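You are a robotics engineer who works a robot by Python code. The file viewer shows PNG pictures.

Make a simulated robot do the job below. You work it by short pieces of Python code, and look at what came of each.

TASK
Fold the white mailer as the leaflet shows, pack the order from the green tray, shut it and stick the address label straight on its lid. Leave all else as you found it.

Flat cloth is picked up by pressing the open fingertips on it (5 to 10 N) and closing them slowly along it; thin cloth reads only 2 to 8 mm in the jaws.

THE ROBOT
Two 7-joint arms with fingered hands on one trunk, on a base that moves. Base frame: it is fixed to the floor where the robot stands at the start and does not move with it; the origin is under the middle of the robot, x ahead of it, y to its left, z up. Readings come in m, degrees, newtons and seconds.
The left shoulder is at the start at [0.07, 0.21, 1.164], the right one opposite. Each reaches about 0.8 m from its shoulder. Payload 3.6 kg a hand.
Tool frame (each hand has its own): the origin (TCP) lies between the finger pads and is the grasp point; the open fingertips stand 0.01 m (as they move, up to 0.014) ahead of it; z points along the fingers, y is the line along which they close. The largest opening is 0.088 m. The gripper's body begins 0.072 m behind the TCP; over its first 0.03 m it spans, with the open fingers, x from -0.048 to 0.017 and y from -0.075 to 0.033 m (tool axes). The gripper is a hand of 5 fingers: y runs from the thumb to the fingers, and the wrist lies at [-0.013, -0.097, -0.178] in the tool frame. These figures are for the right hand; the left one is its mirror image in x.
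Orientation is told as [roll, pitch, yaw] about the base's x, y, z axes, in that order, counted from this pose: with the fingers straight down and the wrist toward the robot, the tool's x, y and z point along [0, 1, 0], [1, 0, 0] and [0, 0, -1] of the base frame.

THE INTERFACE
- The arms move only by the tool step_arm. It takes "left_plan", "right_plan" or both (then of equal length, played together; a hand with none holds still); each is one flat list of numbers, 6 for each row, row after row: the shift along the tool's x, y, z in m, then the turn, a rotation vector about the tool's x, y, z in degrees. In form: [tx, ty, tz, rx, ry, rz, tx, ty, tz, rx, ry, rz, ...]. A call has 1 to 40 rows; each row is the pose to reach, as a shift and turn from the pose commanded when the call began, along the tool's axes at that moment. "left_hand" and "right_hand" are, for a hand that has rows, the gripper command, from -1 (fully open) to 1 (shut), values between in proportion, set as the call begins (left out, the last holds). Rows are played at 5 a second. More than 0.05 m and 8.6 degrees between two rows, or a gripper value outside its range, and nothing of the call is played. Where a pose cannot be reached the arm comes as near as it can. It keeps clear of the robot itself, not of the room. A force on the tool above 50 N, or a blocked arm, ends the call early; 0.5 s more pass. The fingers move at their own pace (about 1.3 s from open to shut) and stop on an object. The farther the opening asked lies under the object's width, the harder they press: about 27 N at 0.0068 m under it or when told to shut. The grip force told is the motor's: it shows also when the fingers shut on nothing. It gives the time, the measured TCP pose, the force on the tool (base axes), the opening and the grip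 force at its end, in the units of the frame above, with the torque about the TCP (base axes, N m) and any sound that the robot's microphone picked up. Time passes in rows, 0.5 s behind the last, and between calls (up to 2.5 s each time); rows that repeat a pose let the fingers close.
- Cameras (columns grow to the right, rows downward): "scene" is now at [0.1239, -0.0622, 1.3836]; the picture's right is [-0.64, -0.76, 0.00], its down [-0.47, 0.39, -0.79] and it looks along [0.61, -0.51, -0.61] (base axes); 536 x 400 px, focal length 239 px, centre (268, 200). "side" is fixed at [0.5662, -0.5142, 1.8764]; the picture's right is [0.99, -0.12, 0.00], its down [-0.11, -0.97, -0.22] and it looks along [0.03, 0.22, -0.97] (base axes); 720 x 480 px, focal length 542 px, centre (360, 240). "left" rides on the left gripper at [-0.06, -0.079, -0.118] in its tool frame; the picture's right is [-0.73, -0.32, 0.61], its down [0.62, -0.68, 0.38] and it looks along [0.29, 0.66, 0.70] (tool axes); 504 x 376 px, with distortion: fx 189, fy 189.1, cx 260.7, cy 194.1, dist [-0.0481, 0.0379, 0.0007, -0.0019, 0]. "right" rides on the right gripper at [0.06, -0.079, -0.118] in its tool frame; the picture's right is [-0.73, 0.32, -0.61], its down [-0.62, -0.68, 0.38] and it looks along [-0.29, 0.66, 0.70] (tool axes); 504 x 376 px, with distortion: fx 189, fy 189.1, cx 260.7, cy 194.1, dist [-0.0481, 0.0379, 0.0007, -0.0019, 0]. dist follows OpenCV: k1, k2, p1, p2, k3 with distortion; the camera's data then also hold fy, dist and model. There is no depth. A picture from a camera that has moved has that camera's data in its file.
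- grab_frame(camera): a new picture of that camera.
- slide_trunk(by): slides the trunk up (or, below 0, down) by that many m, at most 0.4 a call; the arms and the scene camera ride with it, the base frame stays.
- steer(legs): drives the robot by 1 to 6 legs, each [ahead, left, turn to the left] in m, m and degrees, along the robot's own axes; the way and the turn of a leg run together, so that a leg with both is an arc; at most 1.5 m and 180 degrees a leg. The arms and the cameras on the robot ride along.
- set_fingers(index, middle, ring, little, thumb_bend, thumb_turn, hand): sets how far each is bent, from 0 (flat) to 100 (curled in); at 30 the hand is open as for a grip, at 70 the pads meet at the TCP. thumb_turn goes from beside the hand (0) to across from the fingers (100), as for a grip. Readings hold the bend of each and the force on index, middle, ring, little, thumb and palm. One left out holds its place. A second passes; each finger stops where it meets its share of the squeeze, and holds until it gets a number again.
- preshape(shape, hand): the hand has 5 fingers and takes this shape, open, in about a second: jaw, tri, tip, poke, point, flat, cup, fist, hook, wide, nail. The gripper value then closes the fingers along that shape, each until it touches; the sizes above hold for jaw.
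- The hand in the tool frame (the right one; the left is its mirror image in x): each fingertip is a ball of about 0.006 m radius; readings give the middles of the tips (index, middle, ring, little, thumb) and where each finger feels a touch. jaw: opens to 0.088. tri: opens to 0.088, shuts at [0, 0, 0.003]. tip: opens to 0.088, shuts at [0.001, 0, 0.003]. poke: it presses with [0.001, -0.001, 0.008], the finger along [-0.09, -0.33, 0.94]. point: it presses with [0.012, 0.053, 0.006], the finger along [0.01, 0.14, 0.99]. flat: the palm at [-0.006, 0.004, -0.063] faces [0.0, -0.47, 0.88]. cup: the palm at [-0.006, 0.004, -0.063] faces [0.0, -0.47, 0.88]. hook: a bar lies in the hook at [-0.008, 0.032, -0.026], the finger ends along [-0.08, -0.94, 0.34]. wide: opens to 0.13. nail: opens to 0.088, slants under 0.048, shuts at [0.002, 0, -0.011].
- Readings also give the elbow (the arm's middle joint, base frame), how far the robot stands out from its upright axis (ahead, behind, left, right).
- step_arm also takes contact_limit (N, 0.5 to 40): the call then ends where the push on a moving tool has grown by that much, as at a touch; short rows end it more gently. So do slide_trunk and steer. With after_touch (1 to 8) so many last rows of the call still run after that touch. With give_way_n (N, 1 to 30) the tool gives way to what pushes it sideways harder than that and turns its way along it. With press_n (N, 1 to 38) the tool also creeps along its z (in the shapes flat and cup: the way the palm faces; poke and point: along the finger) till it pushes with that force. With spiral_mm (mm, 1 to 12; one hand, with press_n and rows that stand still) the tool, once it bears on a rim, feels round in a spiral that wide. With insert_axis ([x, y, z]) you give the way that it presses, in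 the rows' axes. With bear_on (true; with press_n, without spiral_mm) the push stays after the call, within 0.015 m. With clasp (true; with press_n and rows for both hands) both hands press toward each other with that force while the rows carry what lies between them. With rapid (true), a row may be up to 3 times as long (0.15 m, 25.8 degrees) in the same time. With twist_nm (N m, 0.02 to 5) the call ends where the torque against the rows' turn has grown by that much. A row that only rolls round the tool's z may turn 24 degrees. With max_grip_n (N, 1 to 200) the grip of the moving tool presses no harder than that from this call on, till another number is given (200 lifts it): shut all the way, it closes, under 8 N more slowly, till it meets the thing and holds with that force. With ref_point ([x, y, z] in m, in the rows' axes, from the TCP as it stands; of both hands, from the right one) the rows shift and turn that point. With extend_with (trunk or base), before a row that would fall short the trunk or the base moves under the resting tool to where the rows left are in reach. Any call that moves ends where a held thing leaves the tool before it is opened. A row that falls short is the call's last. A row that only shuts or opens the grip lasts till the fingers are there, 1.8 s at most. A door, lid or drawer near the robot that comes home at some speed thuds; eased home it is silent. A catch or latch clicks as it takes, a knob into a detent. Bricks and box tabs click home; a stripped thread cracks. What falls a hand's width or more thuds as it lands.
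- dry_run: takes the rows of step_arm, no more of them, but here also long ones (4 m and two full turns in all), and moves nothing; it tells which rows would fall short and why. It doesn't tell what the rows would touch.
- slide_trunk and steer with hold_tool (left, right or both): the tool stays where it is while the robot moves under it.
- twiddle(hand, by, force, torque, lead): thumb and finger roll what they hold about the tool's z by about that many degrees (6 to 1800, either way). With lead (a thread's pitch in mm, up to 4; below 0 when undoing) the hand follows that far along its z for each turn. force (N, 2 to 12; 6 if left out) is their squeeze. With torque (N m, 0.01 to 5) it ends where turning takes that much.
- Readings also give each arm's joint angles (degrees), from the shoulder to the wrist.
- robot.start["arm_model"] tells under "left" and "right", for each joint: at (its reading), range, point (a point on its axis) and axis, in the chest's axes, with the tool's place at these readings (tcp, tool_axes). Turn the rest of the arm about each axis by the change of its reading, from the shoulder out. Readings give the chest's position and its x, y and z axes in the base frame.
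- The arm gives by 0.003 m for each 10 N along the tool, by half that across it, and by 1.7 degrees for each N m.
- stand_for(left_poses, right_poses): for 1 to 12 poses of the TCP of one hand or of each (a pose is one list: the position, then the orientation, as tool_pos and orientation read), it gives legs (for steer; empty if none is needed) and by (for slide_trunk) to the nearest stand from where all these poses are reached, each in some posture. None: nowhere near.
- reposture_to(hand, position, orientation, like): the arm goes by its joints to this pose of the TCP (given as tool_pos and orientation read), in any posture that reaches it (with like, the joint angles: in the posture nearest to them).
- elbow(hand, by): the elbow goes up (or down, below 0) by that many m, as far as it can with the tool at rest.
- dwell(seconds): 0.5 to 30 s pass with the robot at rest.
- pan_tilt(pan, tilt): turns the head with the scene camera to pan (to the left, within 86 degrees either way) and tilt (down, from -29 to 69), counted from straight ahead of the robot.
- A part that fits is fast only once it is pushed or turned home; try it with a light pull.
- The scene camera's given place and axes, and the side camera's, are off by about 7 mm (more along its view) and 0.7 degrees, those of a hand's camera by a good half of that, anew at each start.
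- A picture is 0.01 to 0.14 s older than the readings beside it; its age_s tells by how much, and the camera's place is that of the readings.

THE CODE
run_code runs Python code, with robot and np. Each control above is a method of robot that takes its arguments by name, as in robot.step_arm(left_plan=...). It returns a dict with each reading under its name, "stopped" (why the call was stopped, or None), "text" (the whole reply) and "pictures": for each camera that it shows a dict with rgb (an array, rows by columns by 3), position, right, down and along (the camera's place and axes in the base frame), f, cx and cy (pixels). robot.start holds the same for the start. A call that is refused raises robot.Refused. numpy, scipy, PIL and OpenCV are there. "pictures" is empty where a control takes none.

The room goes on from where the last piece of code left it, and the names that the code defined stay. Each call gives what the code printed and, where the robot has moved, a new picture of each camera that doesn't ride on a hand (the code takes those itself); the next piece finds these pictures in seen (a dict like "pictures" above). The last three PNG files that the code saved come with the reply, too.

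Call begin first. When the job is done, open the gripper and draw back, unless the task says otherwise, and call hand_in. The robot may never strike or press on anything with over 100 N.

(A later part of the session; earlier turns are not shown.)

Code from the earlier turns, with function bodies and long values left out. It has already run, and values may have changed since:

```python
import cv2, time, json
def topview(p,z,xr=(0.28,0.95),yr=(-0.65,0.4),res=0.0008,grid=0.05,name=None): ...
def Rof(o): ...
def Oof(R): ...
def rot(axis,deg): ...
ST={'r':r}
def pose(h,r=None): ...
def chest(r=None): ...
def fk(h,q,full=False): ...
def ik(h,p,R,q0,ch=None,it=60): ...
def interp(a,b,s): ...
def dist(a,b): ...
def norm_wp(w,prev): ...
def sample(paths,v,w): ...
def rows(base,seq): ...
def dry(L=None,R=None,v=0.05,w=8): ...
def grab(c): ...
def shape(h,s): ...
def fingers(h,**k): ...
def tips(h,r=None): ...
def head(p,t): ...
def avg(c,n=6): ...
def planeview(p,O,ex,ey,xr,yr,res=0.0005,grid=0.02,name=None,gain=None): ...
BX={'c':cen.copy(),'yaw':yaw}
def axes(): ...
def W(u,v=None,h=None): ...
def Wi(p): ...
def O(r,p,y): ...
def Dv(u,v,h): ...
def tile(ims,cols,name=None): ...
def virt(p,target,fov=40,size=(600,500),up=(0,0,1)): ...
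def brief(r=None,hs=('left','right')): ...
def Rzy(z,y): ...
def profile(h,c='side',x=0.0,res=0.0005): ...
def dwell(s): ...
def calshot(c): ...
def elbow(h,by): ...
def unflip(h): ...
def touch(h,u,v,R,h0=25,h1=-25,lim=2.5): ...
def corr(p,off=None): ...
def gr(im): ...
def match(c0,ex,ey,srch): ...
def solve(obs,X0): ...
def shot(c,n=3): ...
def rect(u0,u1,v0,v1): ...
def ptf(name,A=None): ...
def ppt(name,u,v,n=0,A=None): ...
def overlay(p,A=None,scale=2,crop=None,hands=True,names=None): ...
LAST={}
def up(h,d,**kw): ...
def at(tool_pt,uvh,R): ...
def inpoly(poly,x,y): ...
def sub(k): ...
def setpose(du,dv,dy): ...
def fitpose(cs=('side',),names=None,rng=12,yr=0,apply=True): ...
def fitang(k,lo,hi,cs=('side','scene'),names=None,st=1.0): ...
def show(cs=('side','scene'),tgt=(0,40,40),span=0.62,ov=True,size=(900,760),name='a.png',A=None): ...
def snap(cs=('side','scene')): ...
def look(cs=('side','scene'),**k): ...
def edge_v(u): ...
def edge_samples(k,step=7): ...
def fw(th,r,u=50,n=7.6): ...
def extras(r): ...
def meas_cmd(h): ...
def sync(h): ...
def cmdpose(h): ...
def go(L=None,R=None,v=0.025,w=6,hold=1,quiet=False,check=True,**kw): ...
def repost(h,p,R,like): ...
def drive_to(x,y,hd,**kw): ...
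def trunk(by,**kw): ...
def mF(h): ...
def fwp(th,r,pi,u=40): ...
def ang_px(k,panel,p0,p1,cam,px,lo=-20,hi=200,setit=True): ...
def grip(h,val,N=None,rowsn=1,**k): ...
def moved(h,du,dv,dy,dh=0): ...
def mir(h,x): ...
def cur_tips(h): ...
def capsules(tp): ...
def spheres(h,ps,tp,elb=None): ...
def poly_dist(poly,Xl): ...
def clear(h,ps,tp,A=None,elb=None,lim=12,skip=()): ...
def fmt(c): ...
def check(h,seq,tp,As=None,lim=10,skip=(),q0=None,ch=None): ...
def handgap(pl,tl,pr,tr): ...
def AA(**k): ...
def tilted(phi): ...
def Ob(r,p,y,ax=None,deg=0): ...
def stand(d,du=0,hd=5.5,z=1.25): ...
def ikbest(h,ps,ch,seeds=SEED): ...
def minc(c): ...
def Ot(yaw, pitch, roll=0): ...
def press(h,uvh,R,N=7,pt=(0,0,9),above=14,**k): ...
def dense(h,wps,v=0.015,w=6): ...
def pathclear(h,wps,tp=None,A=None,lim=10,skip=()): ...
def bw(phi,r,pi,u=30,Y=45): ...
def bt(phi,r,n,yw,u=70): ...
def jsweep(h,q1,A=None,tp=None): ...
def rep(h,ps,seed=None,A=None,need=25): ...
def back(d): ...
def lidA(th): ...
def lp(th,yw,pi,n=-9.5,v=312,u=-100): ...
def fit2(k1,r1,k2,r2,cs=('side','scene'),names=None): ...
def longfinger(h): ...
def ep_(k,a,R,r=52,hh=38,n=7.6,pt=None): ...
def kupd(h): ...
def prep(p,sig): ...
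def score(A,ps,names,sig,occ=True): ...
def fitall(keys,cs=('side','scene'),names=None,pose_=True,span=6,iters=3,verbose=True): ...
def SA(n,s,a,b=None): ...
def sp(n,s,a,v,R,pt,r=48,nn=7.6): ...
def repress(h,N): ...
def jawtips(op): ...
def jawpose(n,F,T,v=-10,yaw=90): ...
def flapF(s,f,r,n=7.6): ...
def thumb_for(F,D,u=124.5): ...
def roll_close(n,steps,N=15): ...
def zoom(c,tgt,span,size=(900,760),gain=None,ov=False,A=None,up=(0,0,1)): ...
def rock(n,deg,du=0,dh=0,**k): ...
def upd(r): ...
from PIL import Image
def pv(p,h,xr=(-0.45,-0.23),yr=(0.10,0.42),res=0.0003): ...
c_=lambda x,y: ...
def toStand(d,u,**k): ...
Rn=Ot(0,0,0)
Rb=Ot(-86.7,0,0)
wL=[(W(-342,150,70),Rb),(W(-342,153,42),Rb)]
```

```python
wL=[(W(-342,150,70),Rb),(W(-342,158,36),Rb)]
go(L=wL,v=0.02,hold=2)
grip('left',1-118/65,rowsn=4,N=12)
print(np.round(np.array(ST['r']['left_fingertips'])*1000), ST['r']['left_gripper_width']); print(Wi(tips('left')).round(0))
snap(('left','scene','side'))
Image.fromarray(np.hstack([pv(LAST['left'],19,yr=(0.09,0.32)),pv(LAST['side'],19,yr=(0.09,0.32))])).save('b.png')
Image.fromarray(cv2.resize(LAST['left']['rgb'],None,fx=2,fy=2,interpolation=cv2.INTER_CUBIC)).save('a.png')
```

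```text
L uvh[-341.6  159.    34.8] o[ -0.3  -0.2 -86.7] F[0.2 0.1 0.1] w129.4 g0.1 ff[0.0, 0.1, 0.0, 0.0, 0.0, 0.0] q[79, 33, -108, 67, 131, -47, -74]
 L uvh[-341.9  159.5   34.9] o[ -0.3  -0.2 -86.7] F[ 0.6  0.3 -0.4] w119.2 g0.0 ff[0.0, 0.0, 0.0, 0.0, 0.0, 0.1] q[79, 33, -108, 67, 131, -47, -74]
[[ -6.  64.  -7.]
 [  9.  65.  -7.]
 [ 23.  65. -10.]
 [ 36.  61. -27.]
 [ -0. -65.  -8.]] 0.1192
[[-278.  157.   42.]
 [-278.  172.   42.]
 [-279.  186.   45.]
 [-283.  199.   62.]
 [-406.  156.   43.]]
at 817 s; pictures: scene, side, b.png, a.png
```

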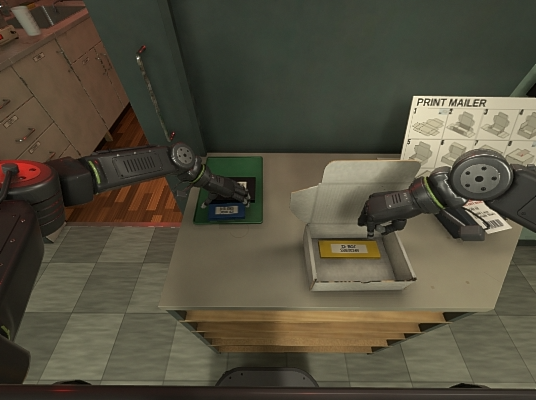

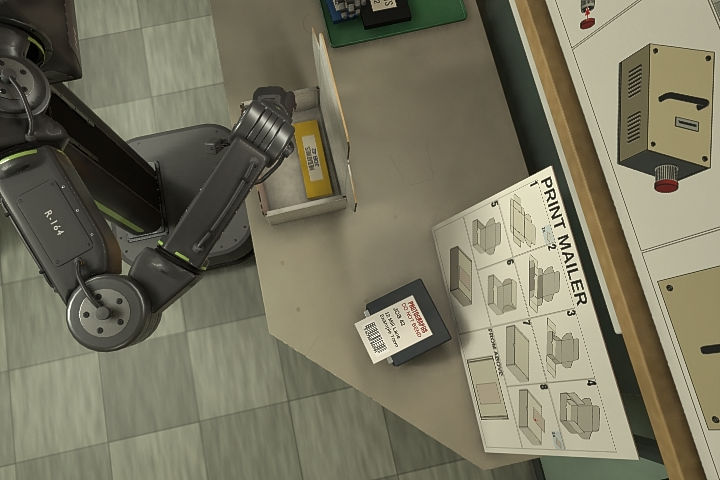

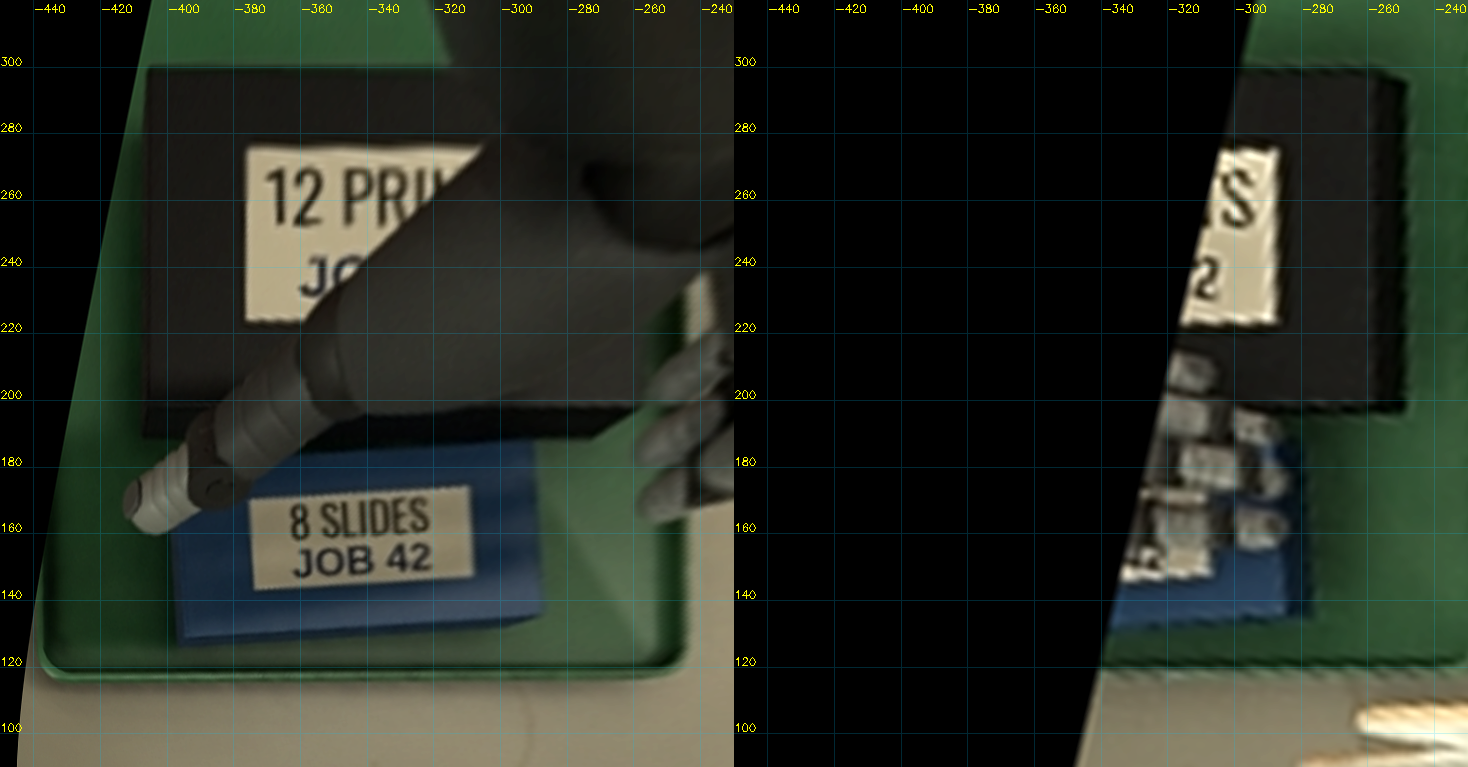

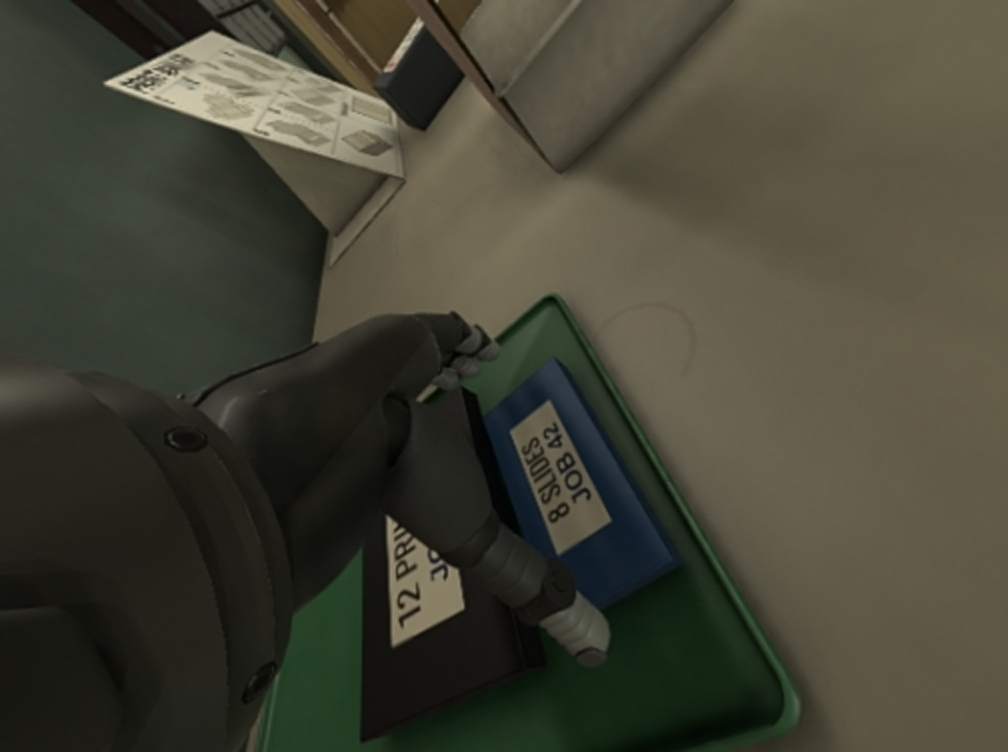

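```python
grip('left',1-125/65,rowsn=3)
go(L=[(W(-342,156,22),Rb)],v=0.01,hold=2,quiet=True)
go(L=[(W(-342,156,-2),Rb)],v=0.004,contact_limit=1.8)
print(np.round(np.array(ST['r']['left_fingertips'])*1000)); print(Wi(tips('left')).round(1))
snap(('left',)); Image.fromarray(zoom('left',(-342,160,15),240)).save('a.png')
```

```text
L uvh[-341.9  159.5   34.9] o[ -0.3  -0.2 -86.7] F[ 0.4 -0.2  0.2] w124.3 g0.1 ff[0.0, 0.0, 0.0, 0.0, 0.1, 0.0] q[79, 33, -108, 67, 131, -47, -74]
  STOPPED (7 rows): stopped in row 7 (left hand): the force on the tool changed by as much as was asked; the commanded pose now li
 L uvh[-342.6  156.5    1.7] o[  0.2   0.4 -86.8] F[-0.3 -0.9  0.7] w124.4 g0.1 ff[0.1, 0.0, 0.0, 0.0, 1.1, 0.0] q[75, 32, -106, 64, 129, -45, -76]
[[ -5.  68. -10.]
 [  9.  69.  -9.]
 [ 24.  69. -12.]
 [ 38.  63. -30.]
 [ -0. -69. -11.]]
[[-274.9  155.5   11.4]
 [-274.2  169.    10. ]
 [-275.2  183.9   13.7]
 [-281.3  198.    31.2]
 [-411.6  152.4   13.3]]
at 821 s; pictures: scene, side, a.png
```

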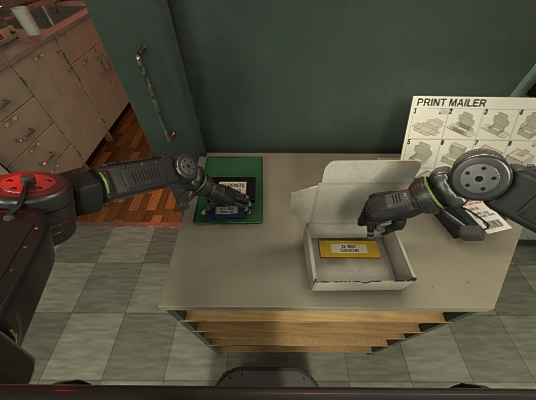

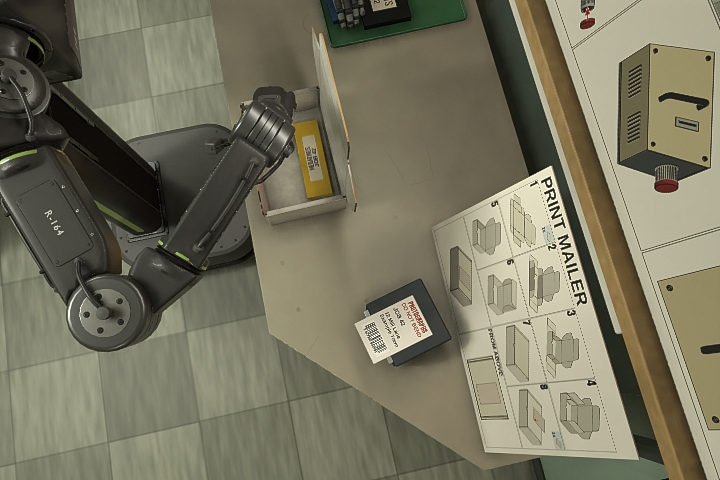

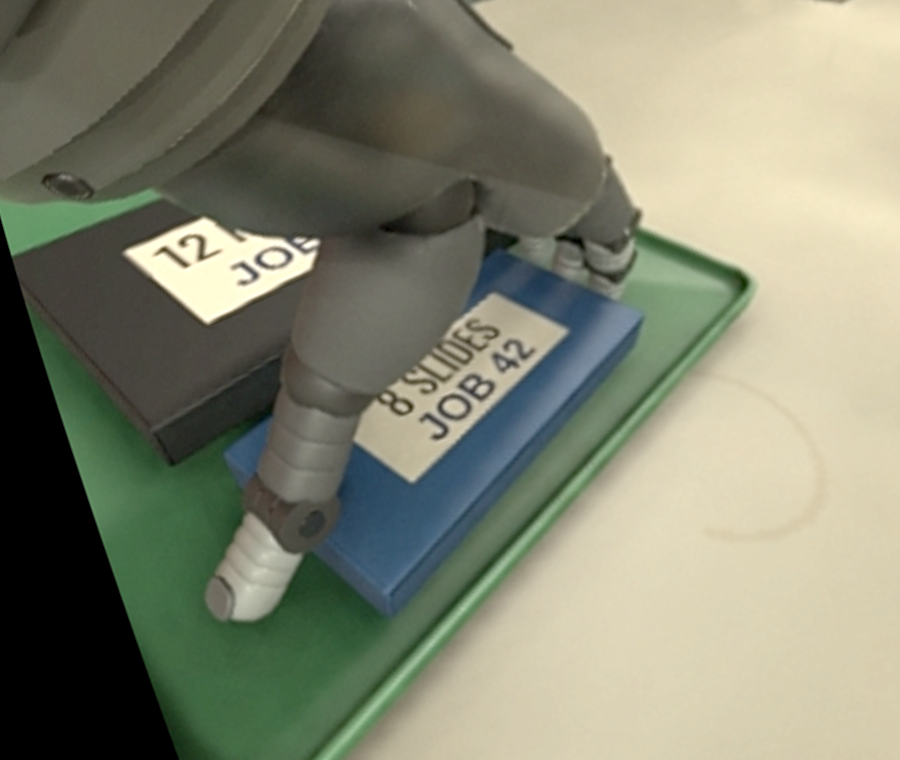

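```python
up('left',5,v=0.005,quiet=True)
grip('left',1,N=9,rowsn=4)
print(np.round(np.array(ST['r']['left_fingertips'])*1000)); print(Wi(tips('left')).round(1)); print(mF('left'))
snap(('left',)); a=zoom('left',(-342,160,15),240)
up('left',8,v=0.003,hold=3); print(mF('left'))
snap(('left',)); b=zoom('left',(-342,160,23),240)
Image.fromarray(np.hstack([a,b])).save('a.png')
```

```text
L uvh[-339.7  157.7   10.6] o[  0.4  -0.4 -86.7] F[2.3 0.4 7.3] w113.0 g0.0 ff[0.0, 7.0, 0.0, 0.2, 0.2, 0.0] q[75, 32, -106, 64, 130, -45, -76]
[[ -5.  60.  -3.]
 [  9.  58.   1.]
 [ 23.  54.  -2.]
 [ 36.  44. -14.]
 [ -0. -69. -11.]]
[[-279.5  155.8   14.3]
 [-282.3  170.4   10.2]
 [-287.1  183.8   12.8]
 [-298.   196.3   25.6]
 [-408.9  153.4   21.2]]
[ 0.95 -0.15  3.55]
 L uvh[-340.6  156.4   19.3] o[  0.4   1.4 -86.8] F[ 1.  -0.8 11.4] w91.7 g9.5 ff[3.5, 3.6, 0.6, 0.0, 12.2, 0.0] q[77, 32, -107, 66, 128, -46, -73]
[0.39 0.09 7.7 ]
at 825 s; pictures: scene, side, a.png
```

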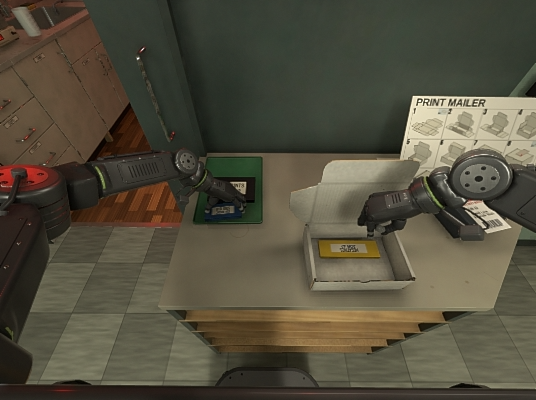

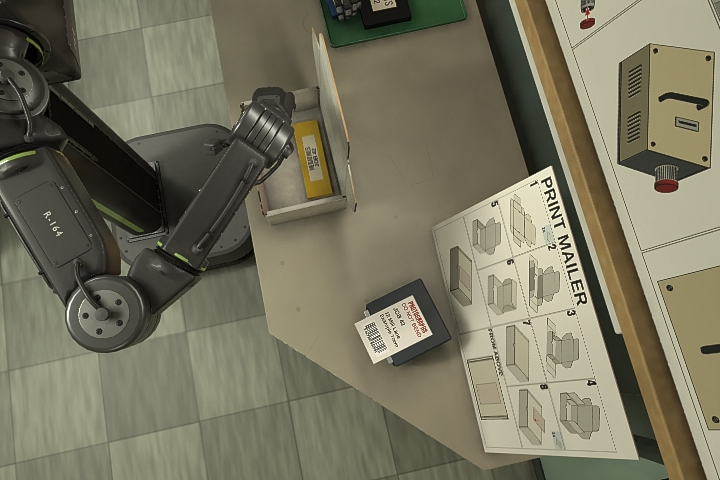

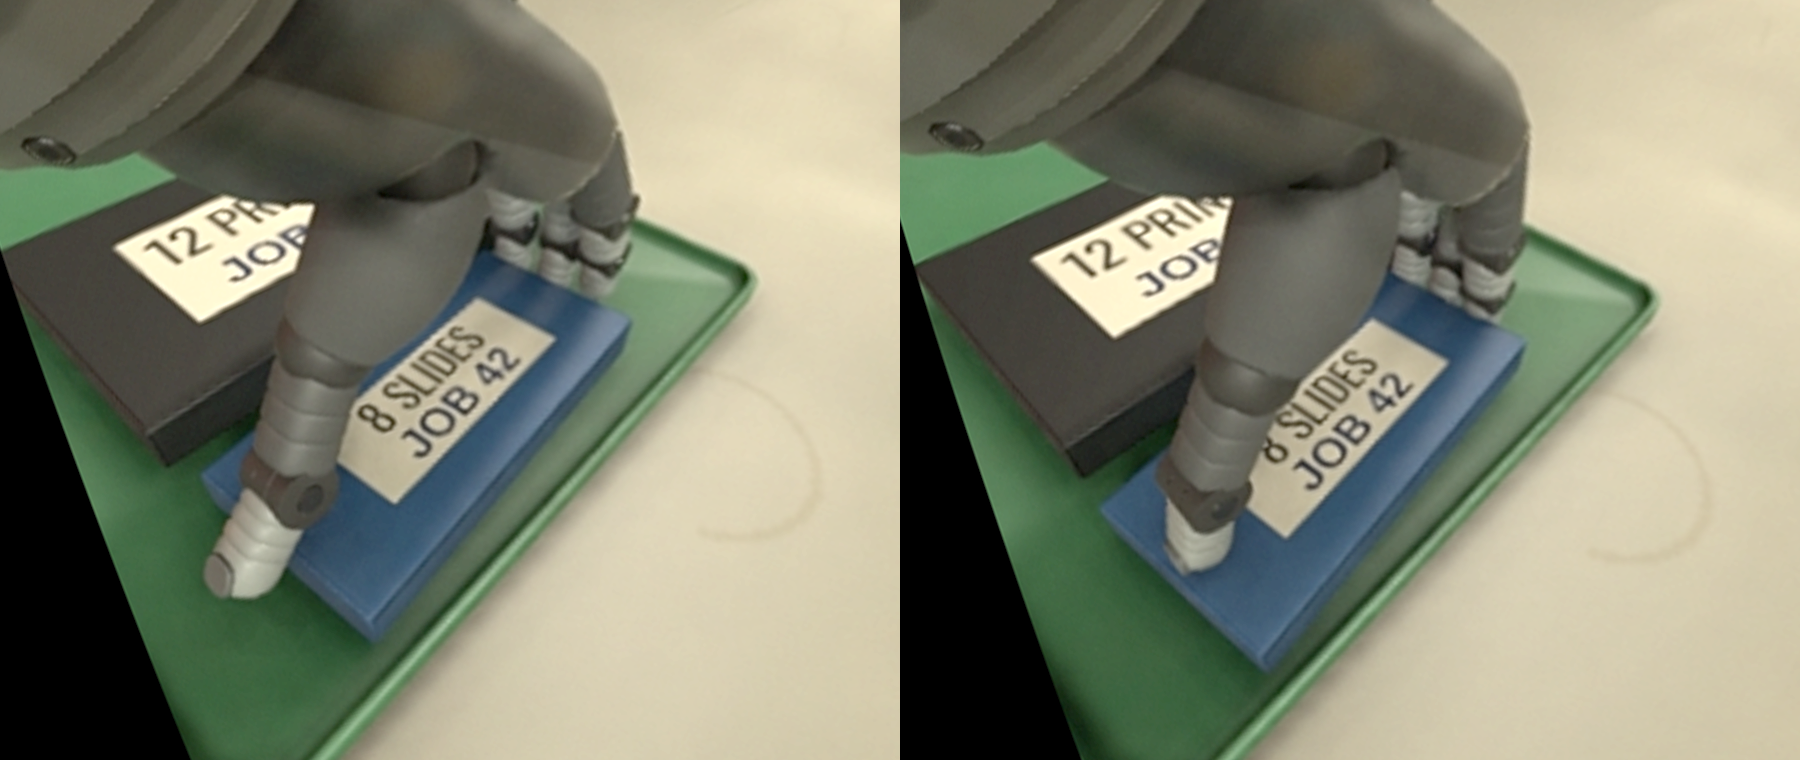

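```python
grip('left',1-104/65,rowsn=4); print(Wi(tips('left')).round(1))
grip('left',-1,rowsn=4); sync('left')
up('left',15,v=0.005,hold=3)
snap(('left','side')); 
Image.fromarray(np.hstack([pv(LAST['left'],19,yr=(0.09,0.32)),pv(LAST['side'],19,yr=(0.09,0.32))])).save('b.png')
for op in (120,112,104,98,90,80):
    grip('left',1-op/65,rowsn=3,quiet=True); print(op,round(ST['r']['left_gripper_width']*1000),np.round(np.array(ST['r']['left_fingertips'])*1000,1).tolist(),ST['r'].get('left_finger bends'))
print([k for k in ST['r'] if k.startswith('left')])
```

```text
OFF left [0.005 1.159]
 L uvh[-342.8  156.7   19.6] o[  0.3   1.5 -86.7] F[-0.1  0.4  0.6] w105.6 g0.0 ff[0.0, 0.1, 0.0, 0.0, 0.8, 0.1] q[77, 32, -107, 66, 127, -46, -73]
[[-285.4  155.    20.6]
 [-284.5  169.    20.4]
 [-285.3  182.5   23.6]
 [-287.6  196.8   40. ]
 [-400.6  153.7   24.2]]
 L uvh[-342.7  156.7   19.2] o[  0.3   1.5 -86.8] F[-0.1  0.2  0. ] w129.8 g0.0 ff[0.0, 0.1, 0.0, 0.1, 0.1, 0.0] q[77, 32, -107, 66, 128, -46, -73]
 L uvh[-344.   156.6   29.7] o[  0.    0.5 -86.8] F[ 0.7 -0.9 -0.4] w129.8 g0.1 ff[0.1, 0.0, 0.1, 0.0, 0.1, 0.1] q[78, 34, -106, 68, 128, -46, -72]
120 121 [[-4.4, 66.6, -8.1], [9.0, 66.3, -6.3], [23.2, 66.2, -9.9], [37.0, 60.3, -26.4], [0.4, -65.9, -8.5]] None
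112 113 [[-5.0, 61.1, -5.0], [8.6, 61.8, -4.0], [23.2, 63.0, -6.4], [35.7, 58.3, -23.9], [0.6, -61.6, -5.7]] None
104 103 [[-4.9, 57.4, -2.8], [9.1, 57.6, -1.1], [22.8, 57.5, -4.2], [35.7, 53.8, -19.8], [0.9, -56.8, -2.4]] None
98 98 [[-5.4, 53.6, -1.1], [9.4, 55.0, 0.0], [23.6, 54.5, -2.2], [36.6, 53.0, -20.1], [-0.1, -55.3, -1.1]] None
90 91 [[-4.4, 50.0, 1.6], [8.6, 51.7, 2.2], [24.3, 51.4, 0.7], [35.6, 48.9, -16.2], [-0.6, -50.4, 1.2]] None
80 80 [[-5.1, 46.2, 2.6], [9.4, 46.1, 2.4], [23.5, 45.2, -0.8], [35.3, 44.2, -13.9], [-0.5, -46.6, 1.8]] None
['left_tool_pos', 'left_orientation', 'left_ft_force', 'left_mean force', 'left_ft_torque', 'left_gripper_width', 'left_grasp_force', 'left_shape', 'left_bend', 'left_finger forces', 'left_fingertips', 'left_joint angles', 'left_elbow', "left joints allow a turn about the tool's z of"]
at 840 s; pictures: scene, side, b.png
```

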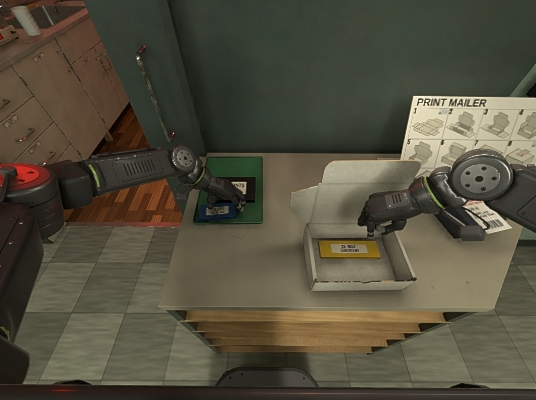

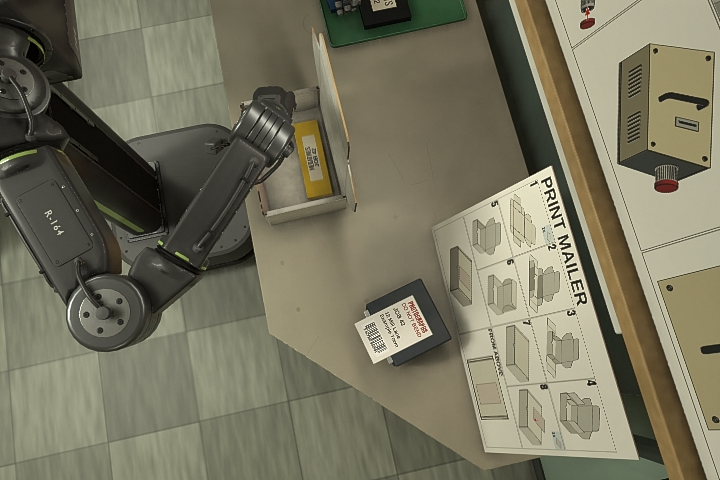

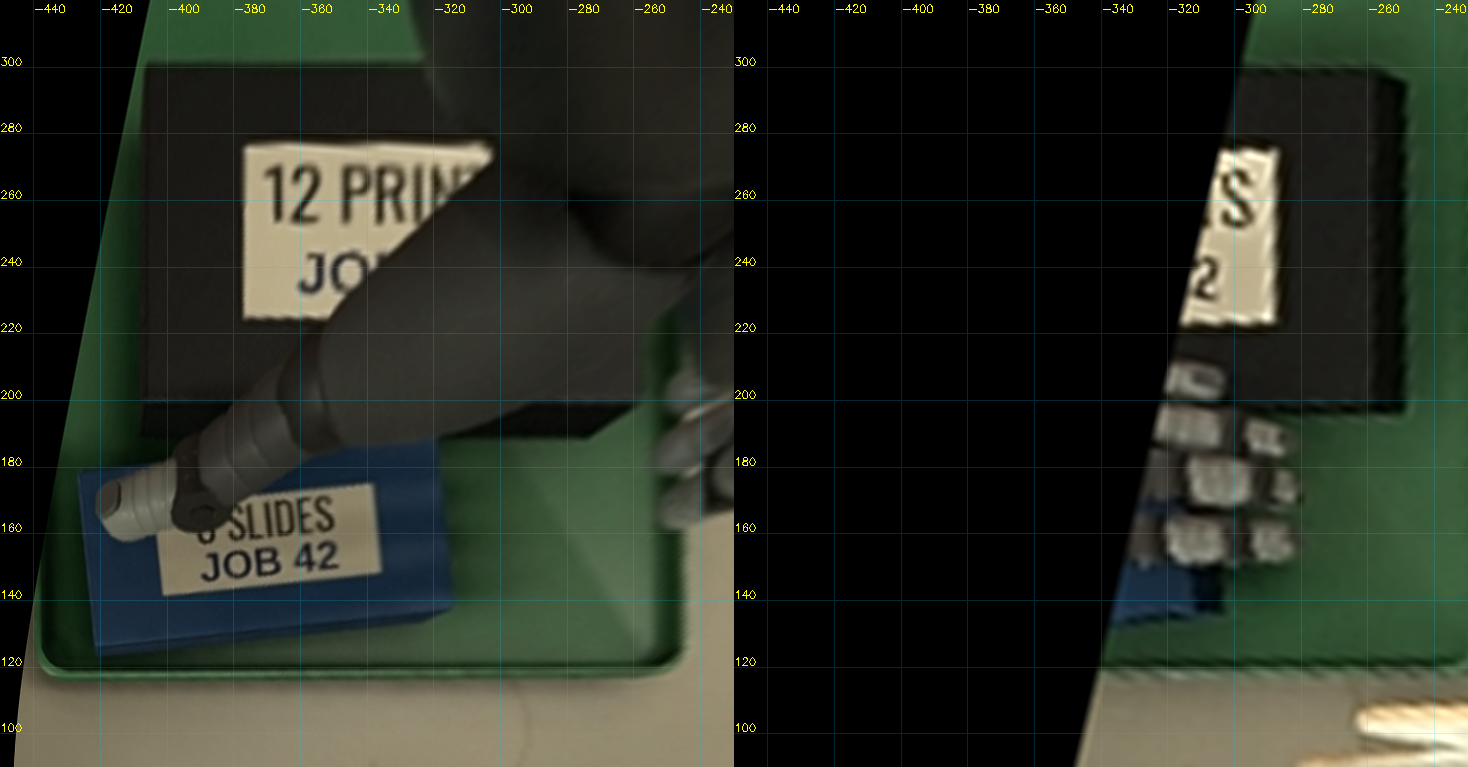

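```python
ch=stand(0.45,0.0,BX['yaw'],1.246)
for pit in (0,5):
  for v in (-20,-25,-30):
    check('left',[(W(0,v,14),Ot(0,pit,0))],mir(jawtips(56)) if False else np.array(jawtips(56))*[-1,1,1],lim=15,skip=('base','table'),ch=ch,q0=[85,20,-121,111,33,-72,113])
print(ST['r']['left_bend'])
```

```text
  0 l ik 0mm m5 q[82, 14, -122, 110, 32, -76, 117] | thumb-front:6
  0 l ik 0mm m5 q[82, 14, -123, 111, 32, -76, 119] | thumb-front:1
  0 l ik 0mm m5 q[83, 14, -123, 112, 32, -76, 120] | thumb-front:-4
  0 l ik 0mm m9 q[82, 15, -120, 109, 38, -72, 113] | thumb-front:10
  0 l ik 0mm m8 q[82, 15, -120, 109, 37, -73, 114] | thumb-front:5
  0 l ik 0mm m8 q[82, 15, -121, 110, 37, -73, 115] | thumb-front:0
[33.0, 34.0, 34.0, 35.0, 34.0, 98.0]
at 840 s; pictures: none, as the robot has not moved
```

```python
up('left',40,v=0.015,quiet=True)
PR0=cmdpose('right')
snap(('side','scene')); fitall(['back','lid','front'],span=3)
Rp=Ot(80,0,0)
tp=cur_tips('right'); print(np.round(tp))
w=[at(tp[0],(2,-12,60),Rp),at(tp[0],(2,-12,11.5),Rp),at(tp[0],(2,12,11.5),Rp)]
check('right',w,tp,lim=14,skip=('base','table'))
Image.fromarray(planeview(LAST['side'],W(0,0,15),axes()[:,0],axes()[:,1],(-0.12,0.12),(-0.08,0.09),res=0.0003)).save('a.png')
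```

```text
fit {'back': 86.8, 'lid': -0.8, 'front': 85.9, '_u': 0.8, '_v': -2.1, '_y': 0.2} 284
[[  2.   1.   4.]
 [ -7.  -3. -40.]
 [-21.  -6. -46.]
 [-31.  -8. -52.]
 [  5.  -2. -34.]]
  0 r ik 0mm m29 q[42, 70, -63, 114, 97, -52, -52] | 
  1 r ik 0mm m33 q[38, 67, -66, 108, 95, -48, -57] | 
  2 r ik 0mm m30 q[40, 63, -65, 103, 97, -51, -58] |
at 842 s; pictures: scene, side, a.png
```

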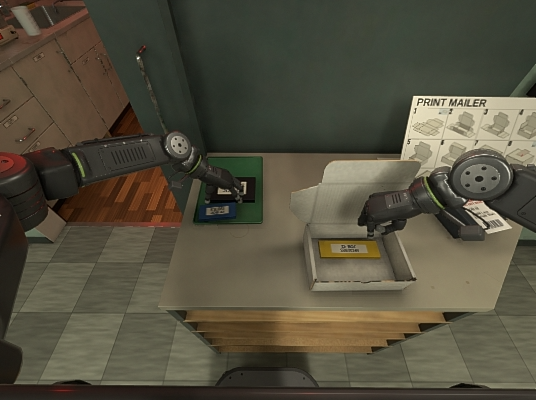

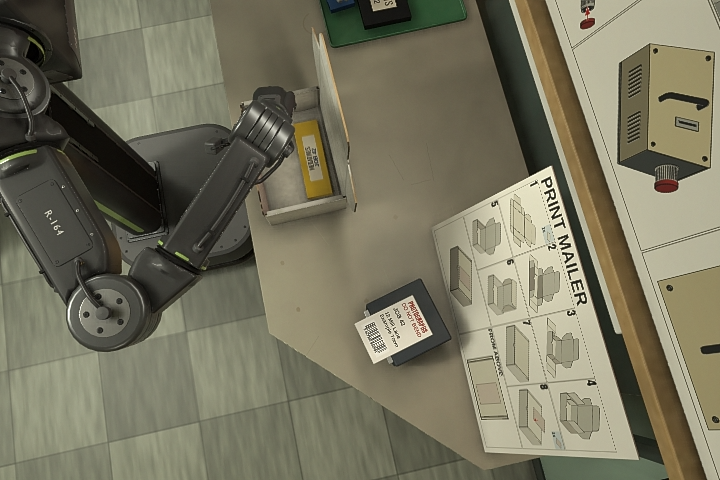

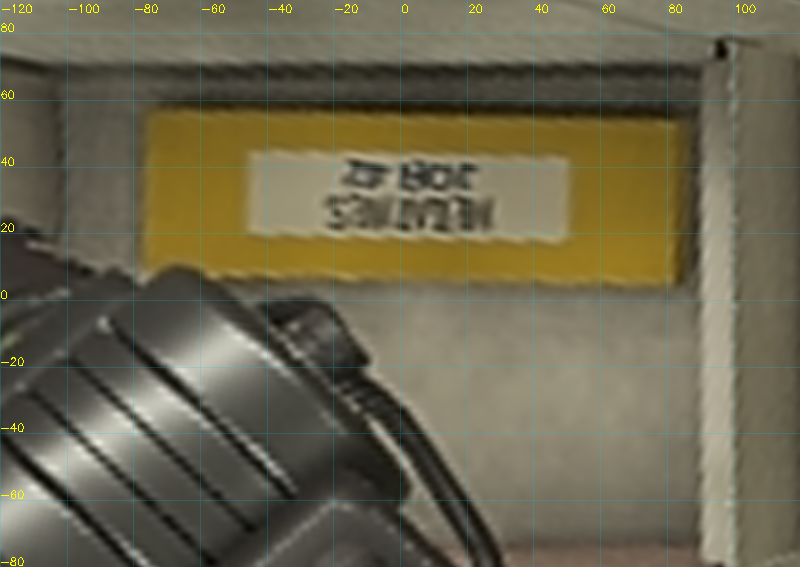

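```python
w=[at(tp[0],(3,-10,60),Rp),at(tp[0],(3,-10,12),Rp)]
go(R=w,v=0.02,hold=3)
go(R=[at(tp[0],(3,15,12),Rp)],v=0.003,hold=3,contact_limit=3)
print(Wi(tips('right'))[0])
go(R=[at(tp[0],(3,2,14),Rp),at(tp[0],(3,0,80),Rp),(PR0[0],PR0[1])],v=0.02,hold=3)
snap(('side','scene','left')); fitall(['back','lid','front'],span=3)
Image.fromarray(planeview(LAST['side'],W(0,0,15),axes()[:,0],axes()[:,1],(-0.12,0.12),(-0.08,0.09),res=0.0003)).save('a.png')
Image.fromarray(np.hstack([pv(LAST['left'],19,yr=(0.09,0.32)),pv(LAST['side'],19,yr=(0.09,0.32))])).save('b.png')
```

```text
R uvh[ 4.7 -7.6 14. ] o[-0.1 -0.1 80.2] F[-0.3 -0.2  0.7] w0.1 g0.1 ff[0.1, 0.0, 0.0, 0.0, 0.0, 0.1] q[36, 66, -62, 108, 94, -49, -56]
 R uvh[ 4.7 17.6 15.7] o[-0.1 -0.1 80.2] F[-0.1  0.9  0.7] w0.1 g0.1 ff[0.4, 0.0, 0.1, 0.0, 0.1, 0.0] q[38, 62, -62, 103, 95, -52, -58]
[ 3.0063 15.5283 12.0983]
 R uvh[ -7.1 -22.4 176.8] o[ 0.1  0.1 80. ] F[-0.8  0.3 -0.7] w0.1 g0.0 ff[0.0, 0.0, 0.0, 0.1, 0.0, 0.0] q[50, 75, -54, 125, 103, -63, -39]
fit {'back': 86.8, 'lid': -1.0, 'front': 86.3, '_u': -0.2, '_v': -0.8, '_y': 0.0} 296
at 850 s; pictures: scene, side, a.png, b.png
```

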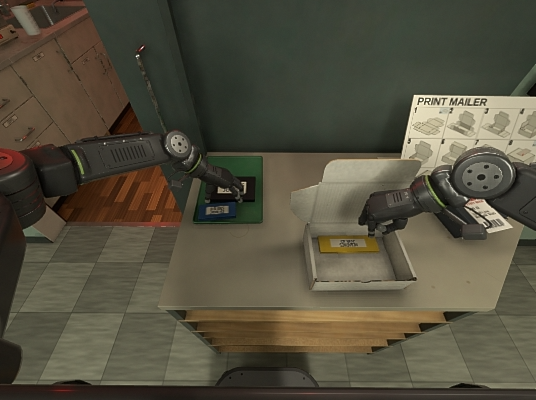

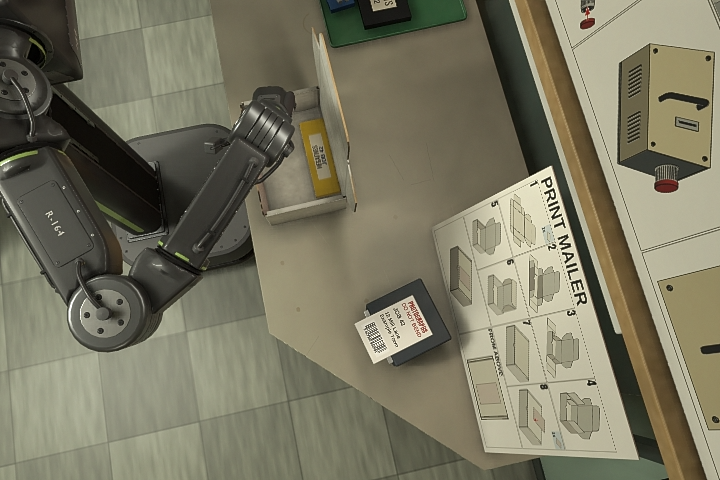

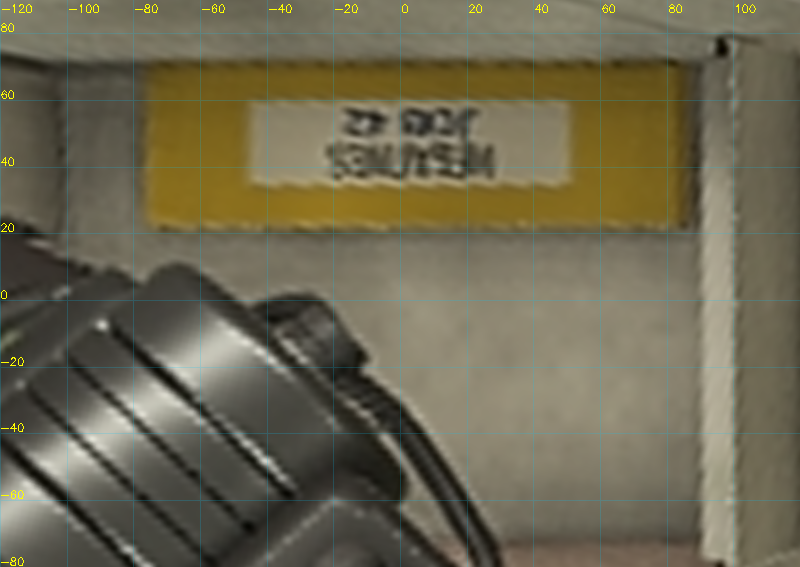

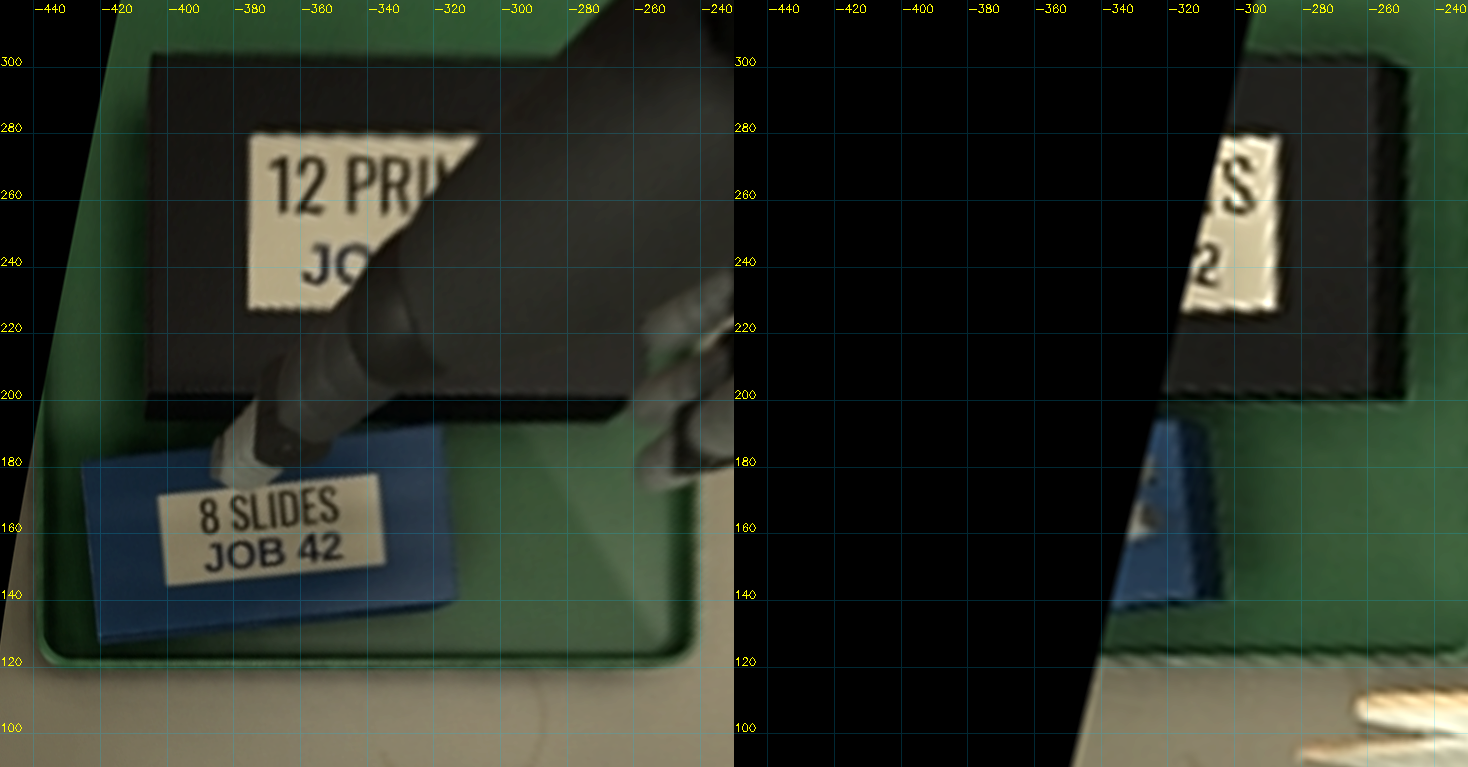

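```python
shape('left','jaw'); grip('left',1,N=8,rowsn=3,quiet=True)
R0=Ot(0,0,0)
w=[(W(-335,200,70),Ot(-45,0,0)),(W(-328,245,45),R0)]
check('left',w+[(W(-328,280,28),R0)],cur_tips('left'),lim=5)
go(L=w,v=0.02,hold=2)
go(L=[(W(-328,245,22),R0)],v=0.003,contact_limit=2.0)
dwell(0.5); print(mF('left'),ST['r']['left_finger forces'])
```

```text
0 l ik 0mm m45 q[80, 38, -102, 82, 82, -34, 4] | 
  1 l ik 0mm m26 q[72, 26, -93, 74, 43, -55, 66] | index-tray:0 thumb-tray:1 middle-tray:1 ring-tray:3
  2 l ik 0mm m31 q[69, 19, -88, 58, 44, -50, 56] | thumb-tray:-8 index-tray:-6 middle-tray:-6 ring-tray:-6 little-tray:-4
 L uvh[-325.   244.2   46.3] o[-0.3  0.   0.2] F[ 0.3  0.1 -0.3] w0.0 g8.2 ff[0.0, 0.1, 0.0, 0.1, 0.0, 0.0] q[87, 22, -119, 74, 52, -44, 80]
  STOPPED (9 rows): stopped in row 8 (left hand): the force on the tool changed by as much as was asked; the commanded pose now li
 L uvh[-327.1  244.9   30. ] o[-0.2  0.   0.1] F[-0.2 -0.6 -0.3] w0.0 g8.5 ff[0.0, 0.0, 0.1, 0.0, 0.0, 0.0] q[84, 22, -119, 72, 51, -42, 80]
[-0.03  0.1   0.27] [0.0, 0.1, 0.0, 0.1, 0.0, 0.0]
at 861 s; pictures: scene, side
```

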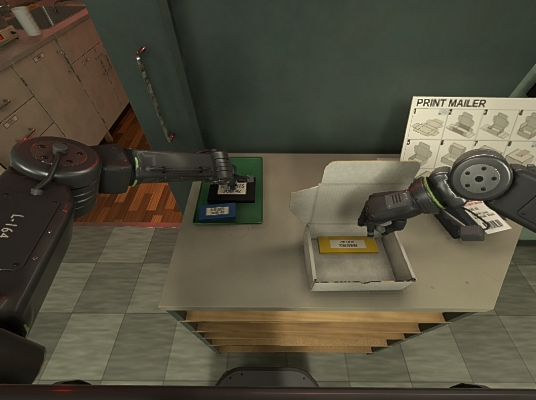

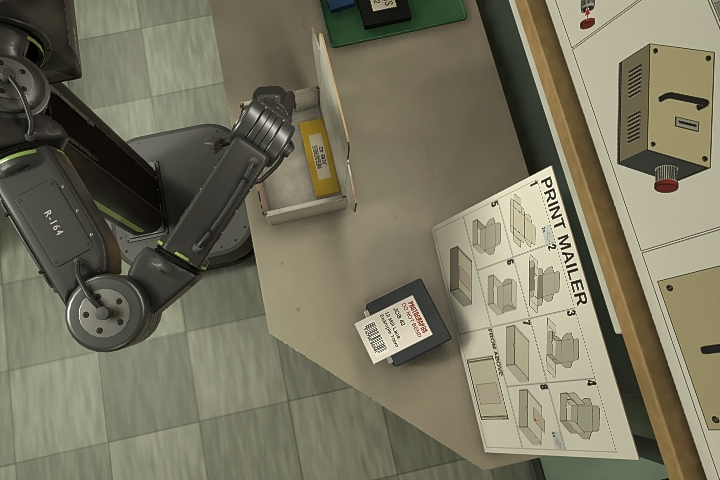

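```python
def drag(h,du,dv,N=2.5,v=0.003):
    go(**{h[0].upper():(None,None)},hold=5,press_n=N,check=False,quiet=True)
    r=go(**{h[0].upper():moved(h,du,dv,0)},v=v,hold=2,press_n=N,check=False)
    return r
drag('left',0,10)
snap(('left','side'))
Image.fromarray(np.hstack([pv(LAST['left'],20,yr=(0.11,0.42),res=0.0004),pv(LAST['side'],20,yr=(0.11,0.42),res=0.0004)])).save('b.png')
```

```text
L uvh[-326.8  254.6   28.5] o[-0.2 -0.1  0.1] F[-0.2 -0.2  3.5] w0.0 g7.6 ff[0.0, 0.0, 0.1, 0.1, 0.0, 0.0] q[84, 20, -118, 68, 53, -41, 78]
at 864 s; pictures: scene, side, b.png
```

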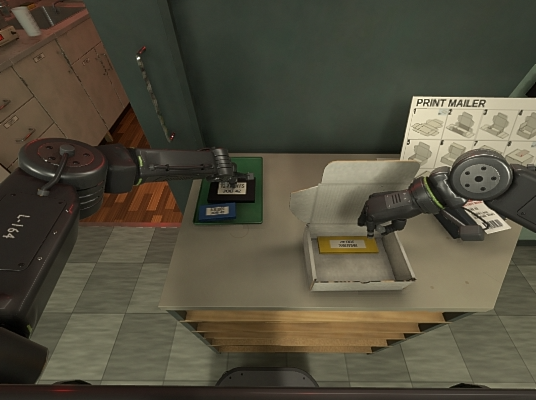

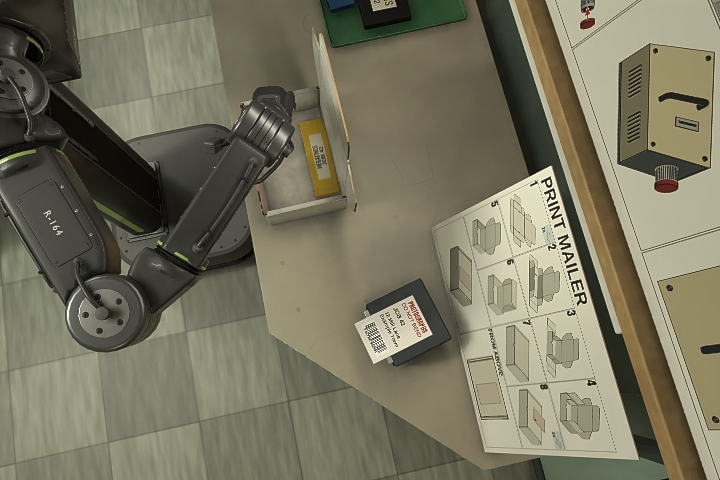

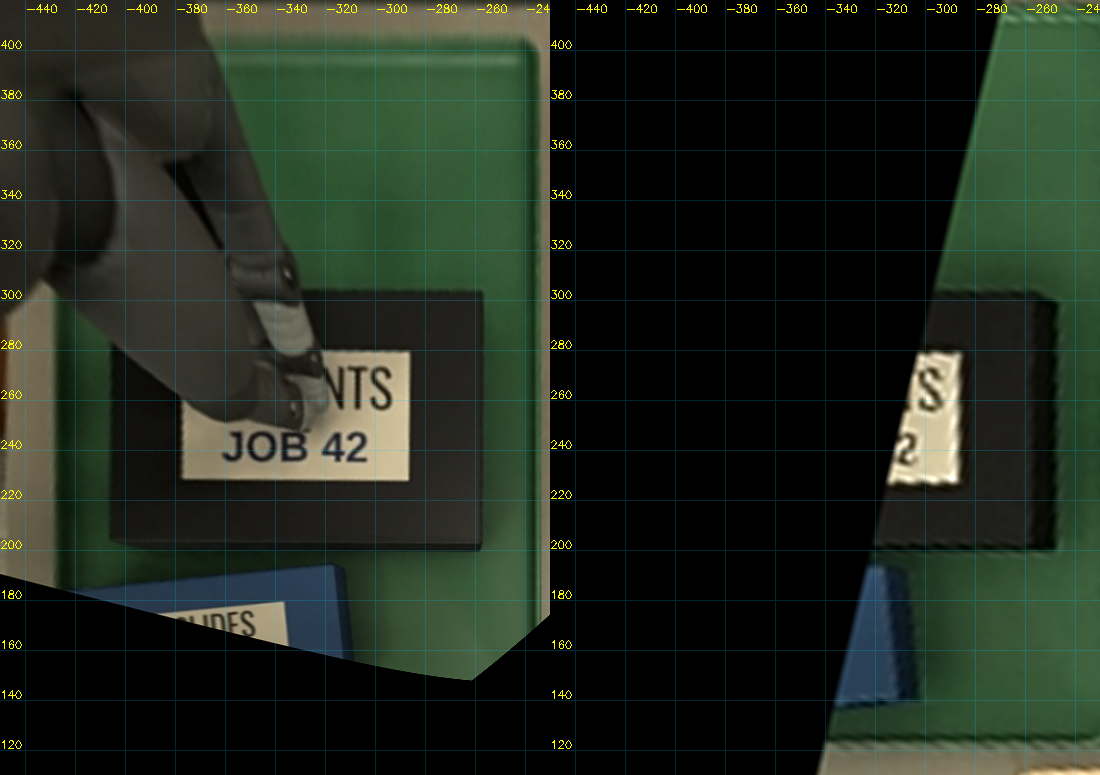

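```python
up('left',30,v=0.01,quiet=True)
shape('left','poke'); dwell(1.0); sync('left')
tp=cur_tips('left'); print(np.round(tp))
Rk=Ot(0,-12,0)
go(L=[at(tp[0],(-301,189,40),Rk)],v=0.02,hold=3)
go(L=[at(tp[0],(-301,189,14),Rk)],v=0.005,contact_limit=2.5)
go(L=[at(tp[0],(-303,211,14),Rk)],v=0.003,contact_limit=4,hold=2)
go(L=[at(tp[0],(-303,205,14),Rk),at(tp[0],(-303,205,45),Rk)],v=0.01,hold=2)
snap(('left','side'))
Image.fromarray(np.hstack([pv(LAST['left'],20,yr=(0.11,0.42),res=0.0004),pv(LAST['side'],20,yr=(0.11,0.42),res=0.0004)])).save('b.png')
```

```text
[[  3.   1.   3.]
 [ -8.  -3. -38.]
 [-21.  -6. -47.]
 [-32.  -7. -52.]
 [  6.  -2. -34.]]
 L uvh[-299.3  187.2   43.9] o[  0.  -12.1   0.2] F[0.3 0.3 0.6] w0.0 g0.0 ff[0.0, 0.0, 0.1, 0.0, 0.1, 0.0] q[82, 26, -117, 94, 21, -59, 105]
 L uvh[-296.   187.4   15.2] o[  0.  -12.    0.2] F[-0.2 -0.3  0.9] w0.0 g0.0 ff[0.0, 0.1, 0.0, 0.0, 0.1, 0.1] q[78, 25, -117, 90, 18, -58, 106]
 L uvh[-299.   209.8   17. ] o[  0.  -12.   -0.3] F[ 0.6 -1.2 -0.1] w0.0 g0.1 ff[0.5, 0.0, 0.0, 0.0, 0.1, 0.0] q[78, 24, -117, 85, 20, -53, 104]
 L uvh[-299.6  203.2   47.1] o[  0.  -12.   -0.3] F[ 0.1 -0.3 -0.5] w0.0 g0.1 ff[0.0, 0.0, 0.1, 0.0, 0.1, 0.0] q[83, 26, -117, 91, 23, -56, 103]
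at 874 s; pictures: scene, side, b.png
```

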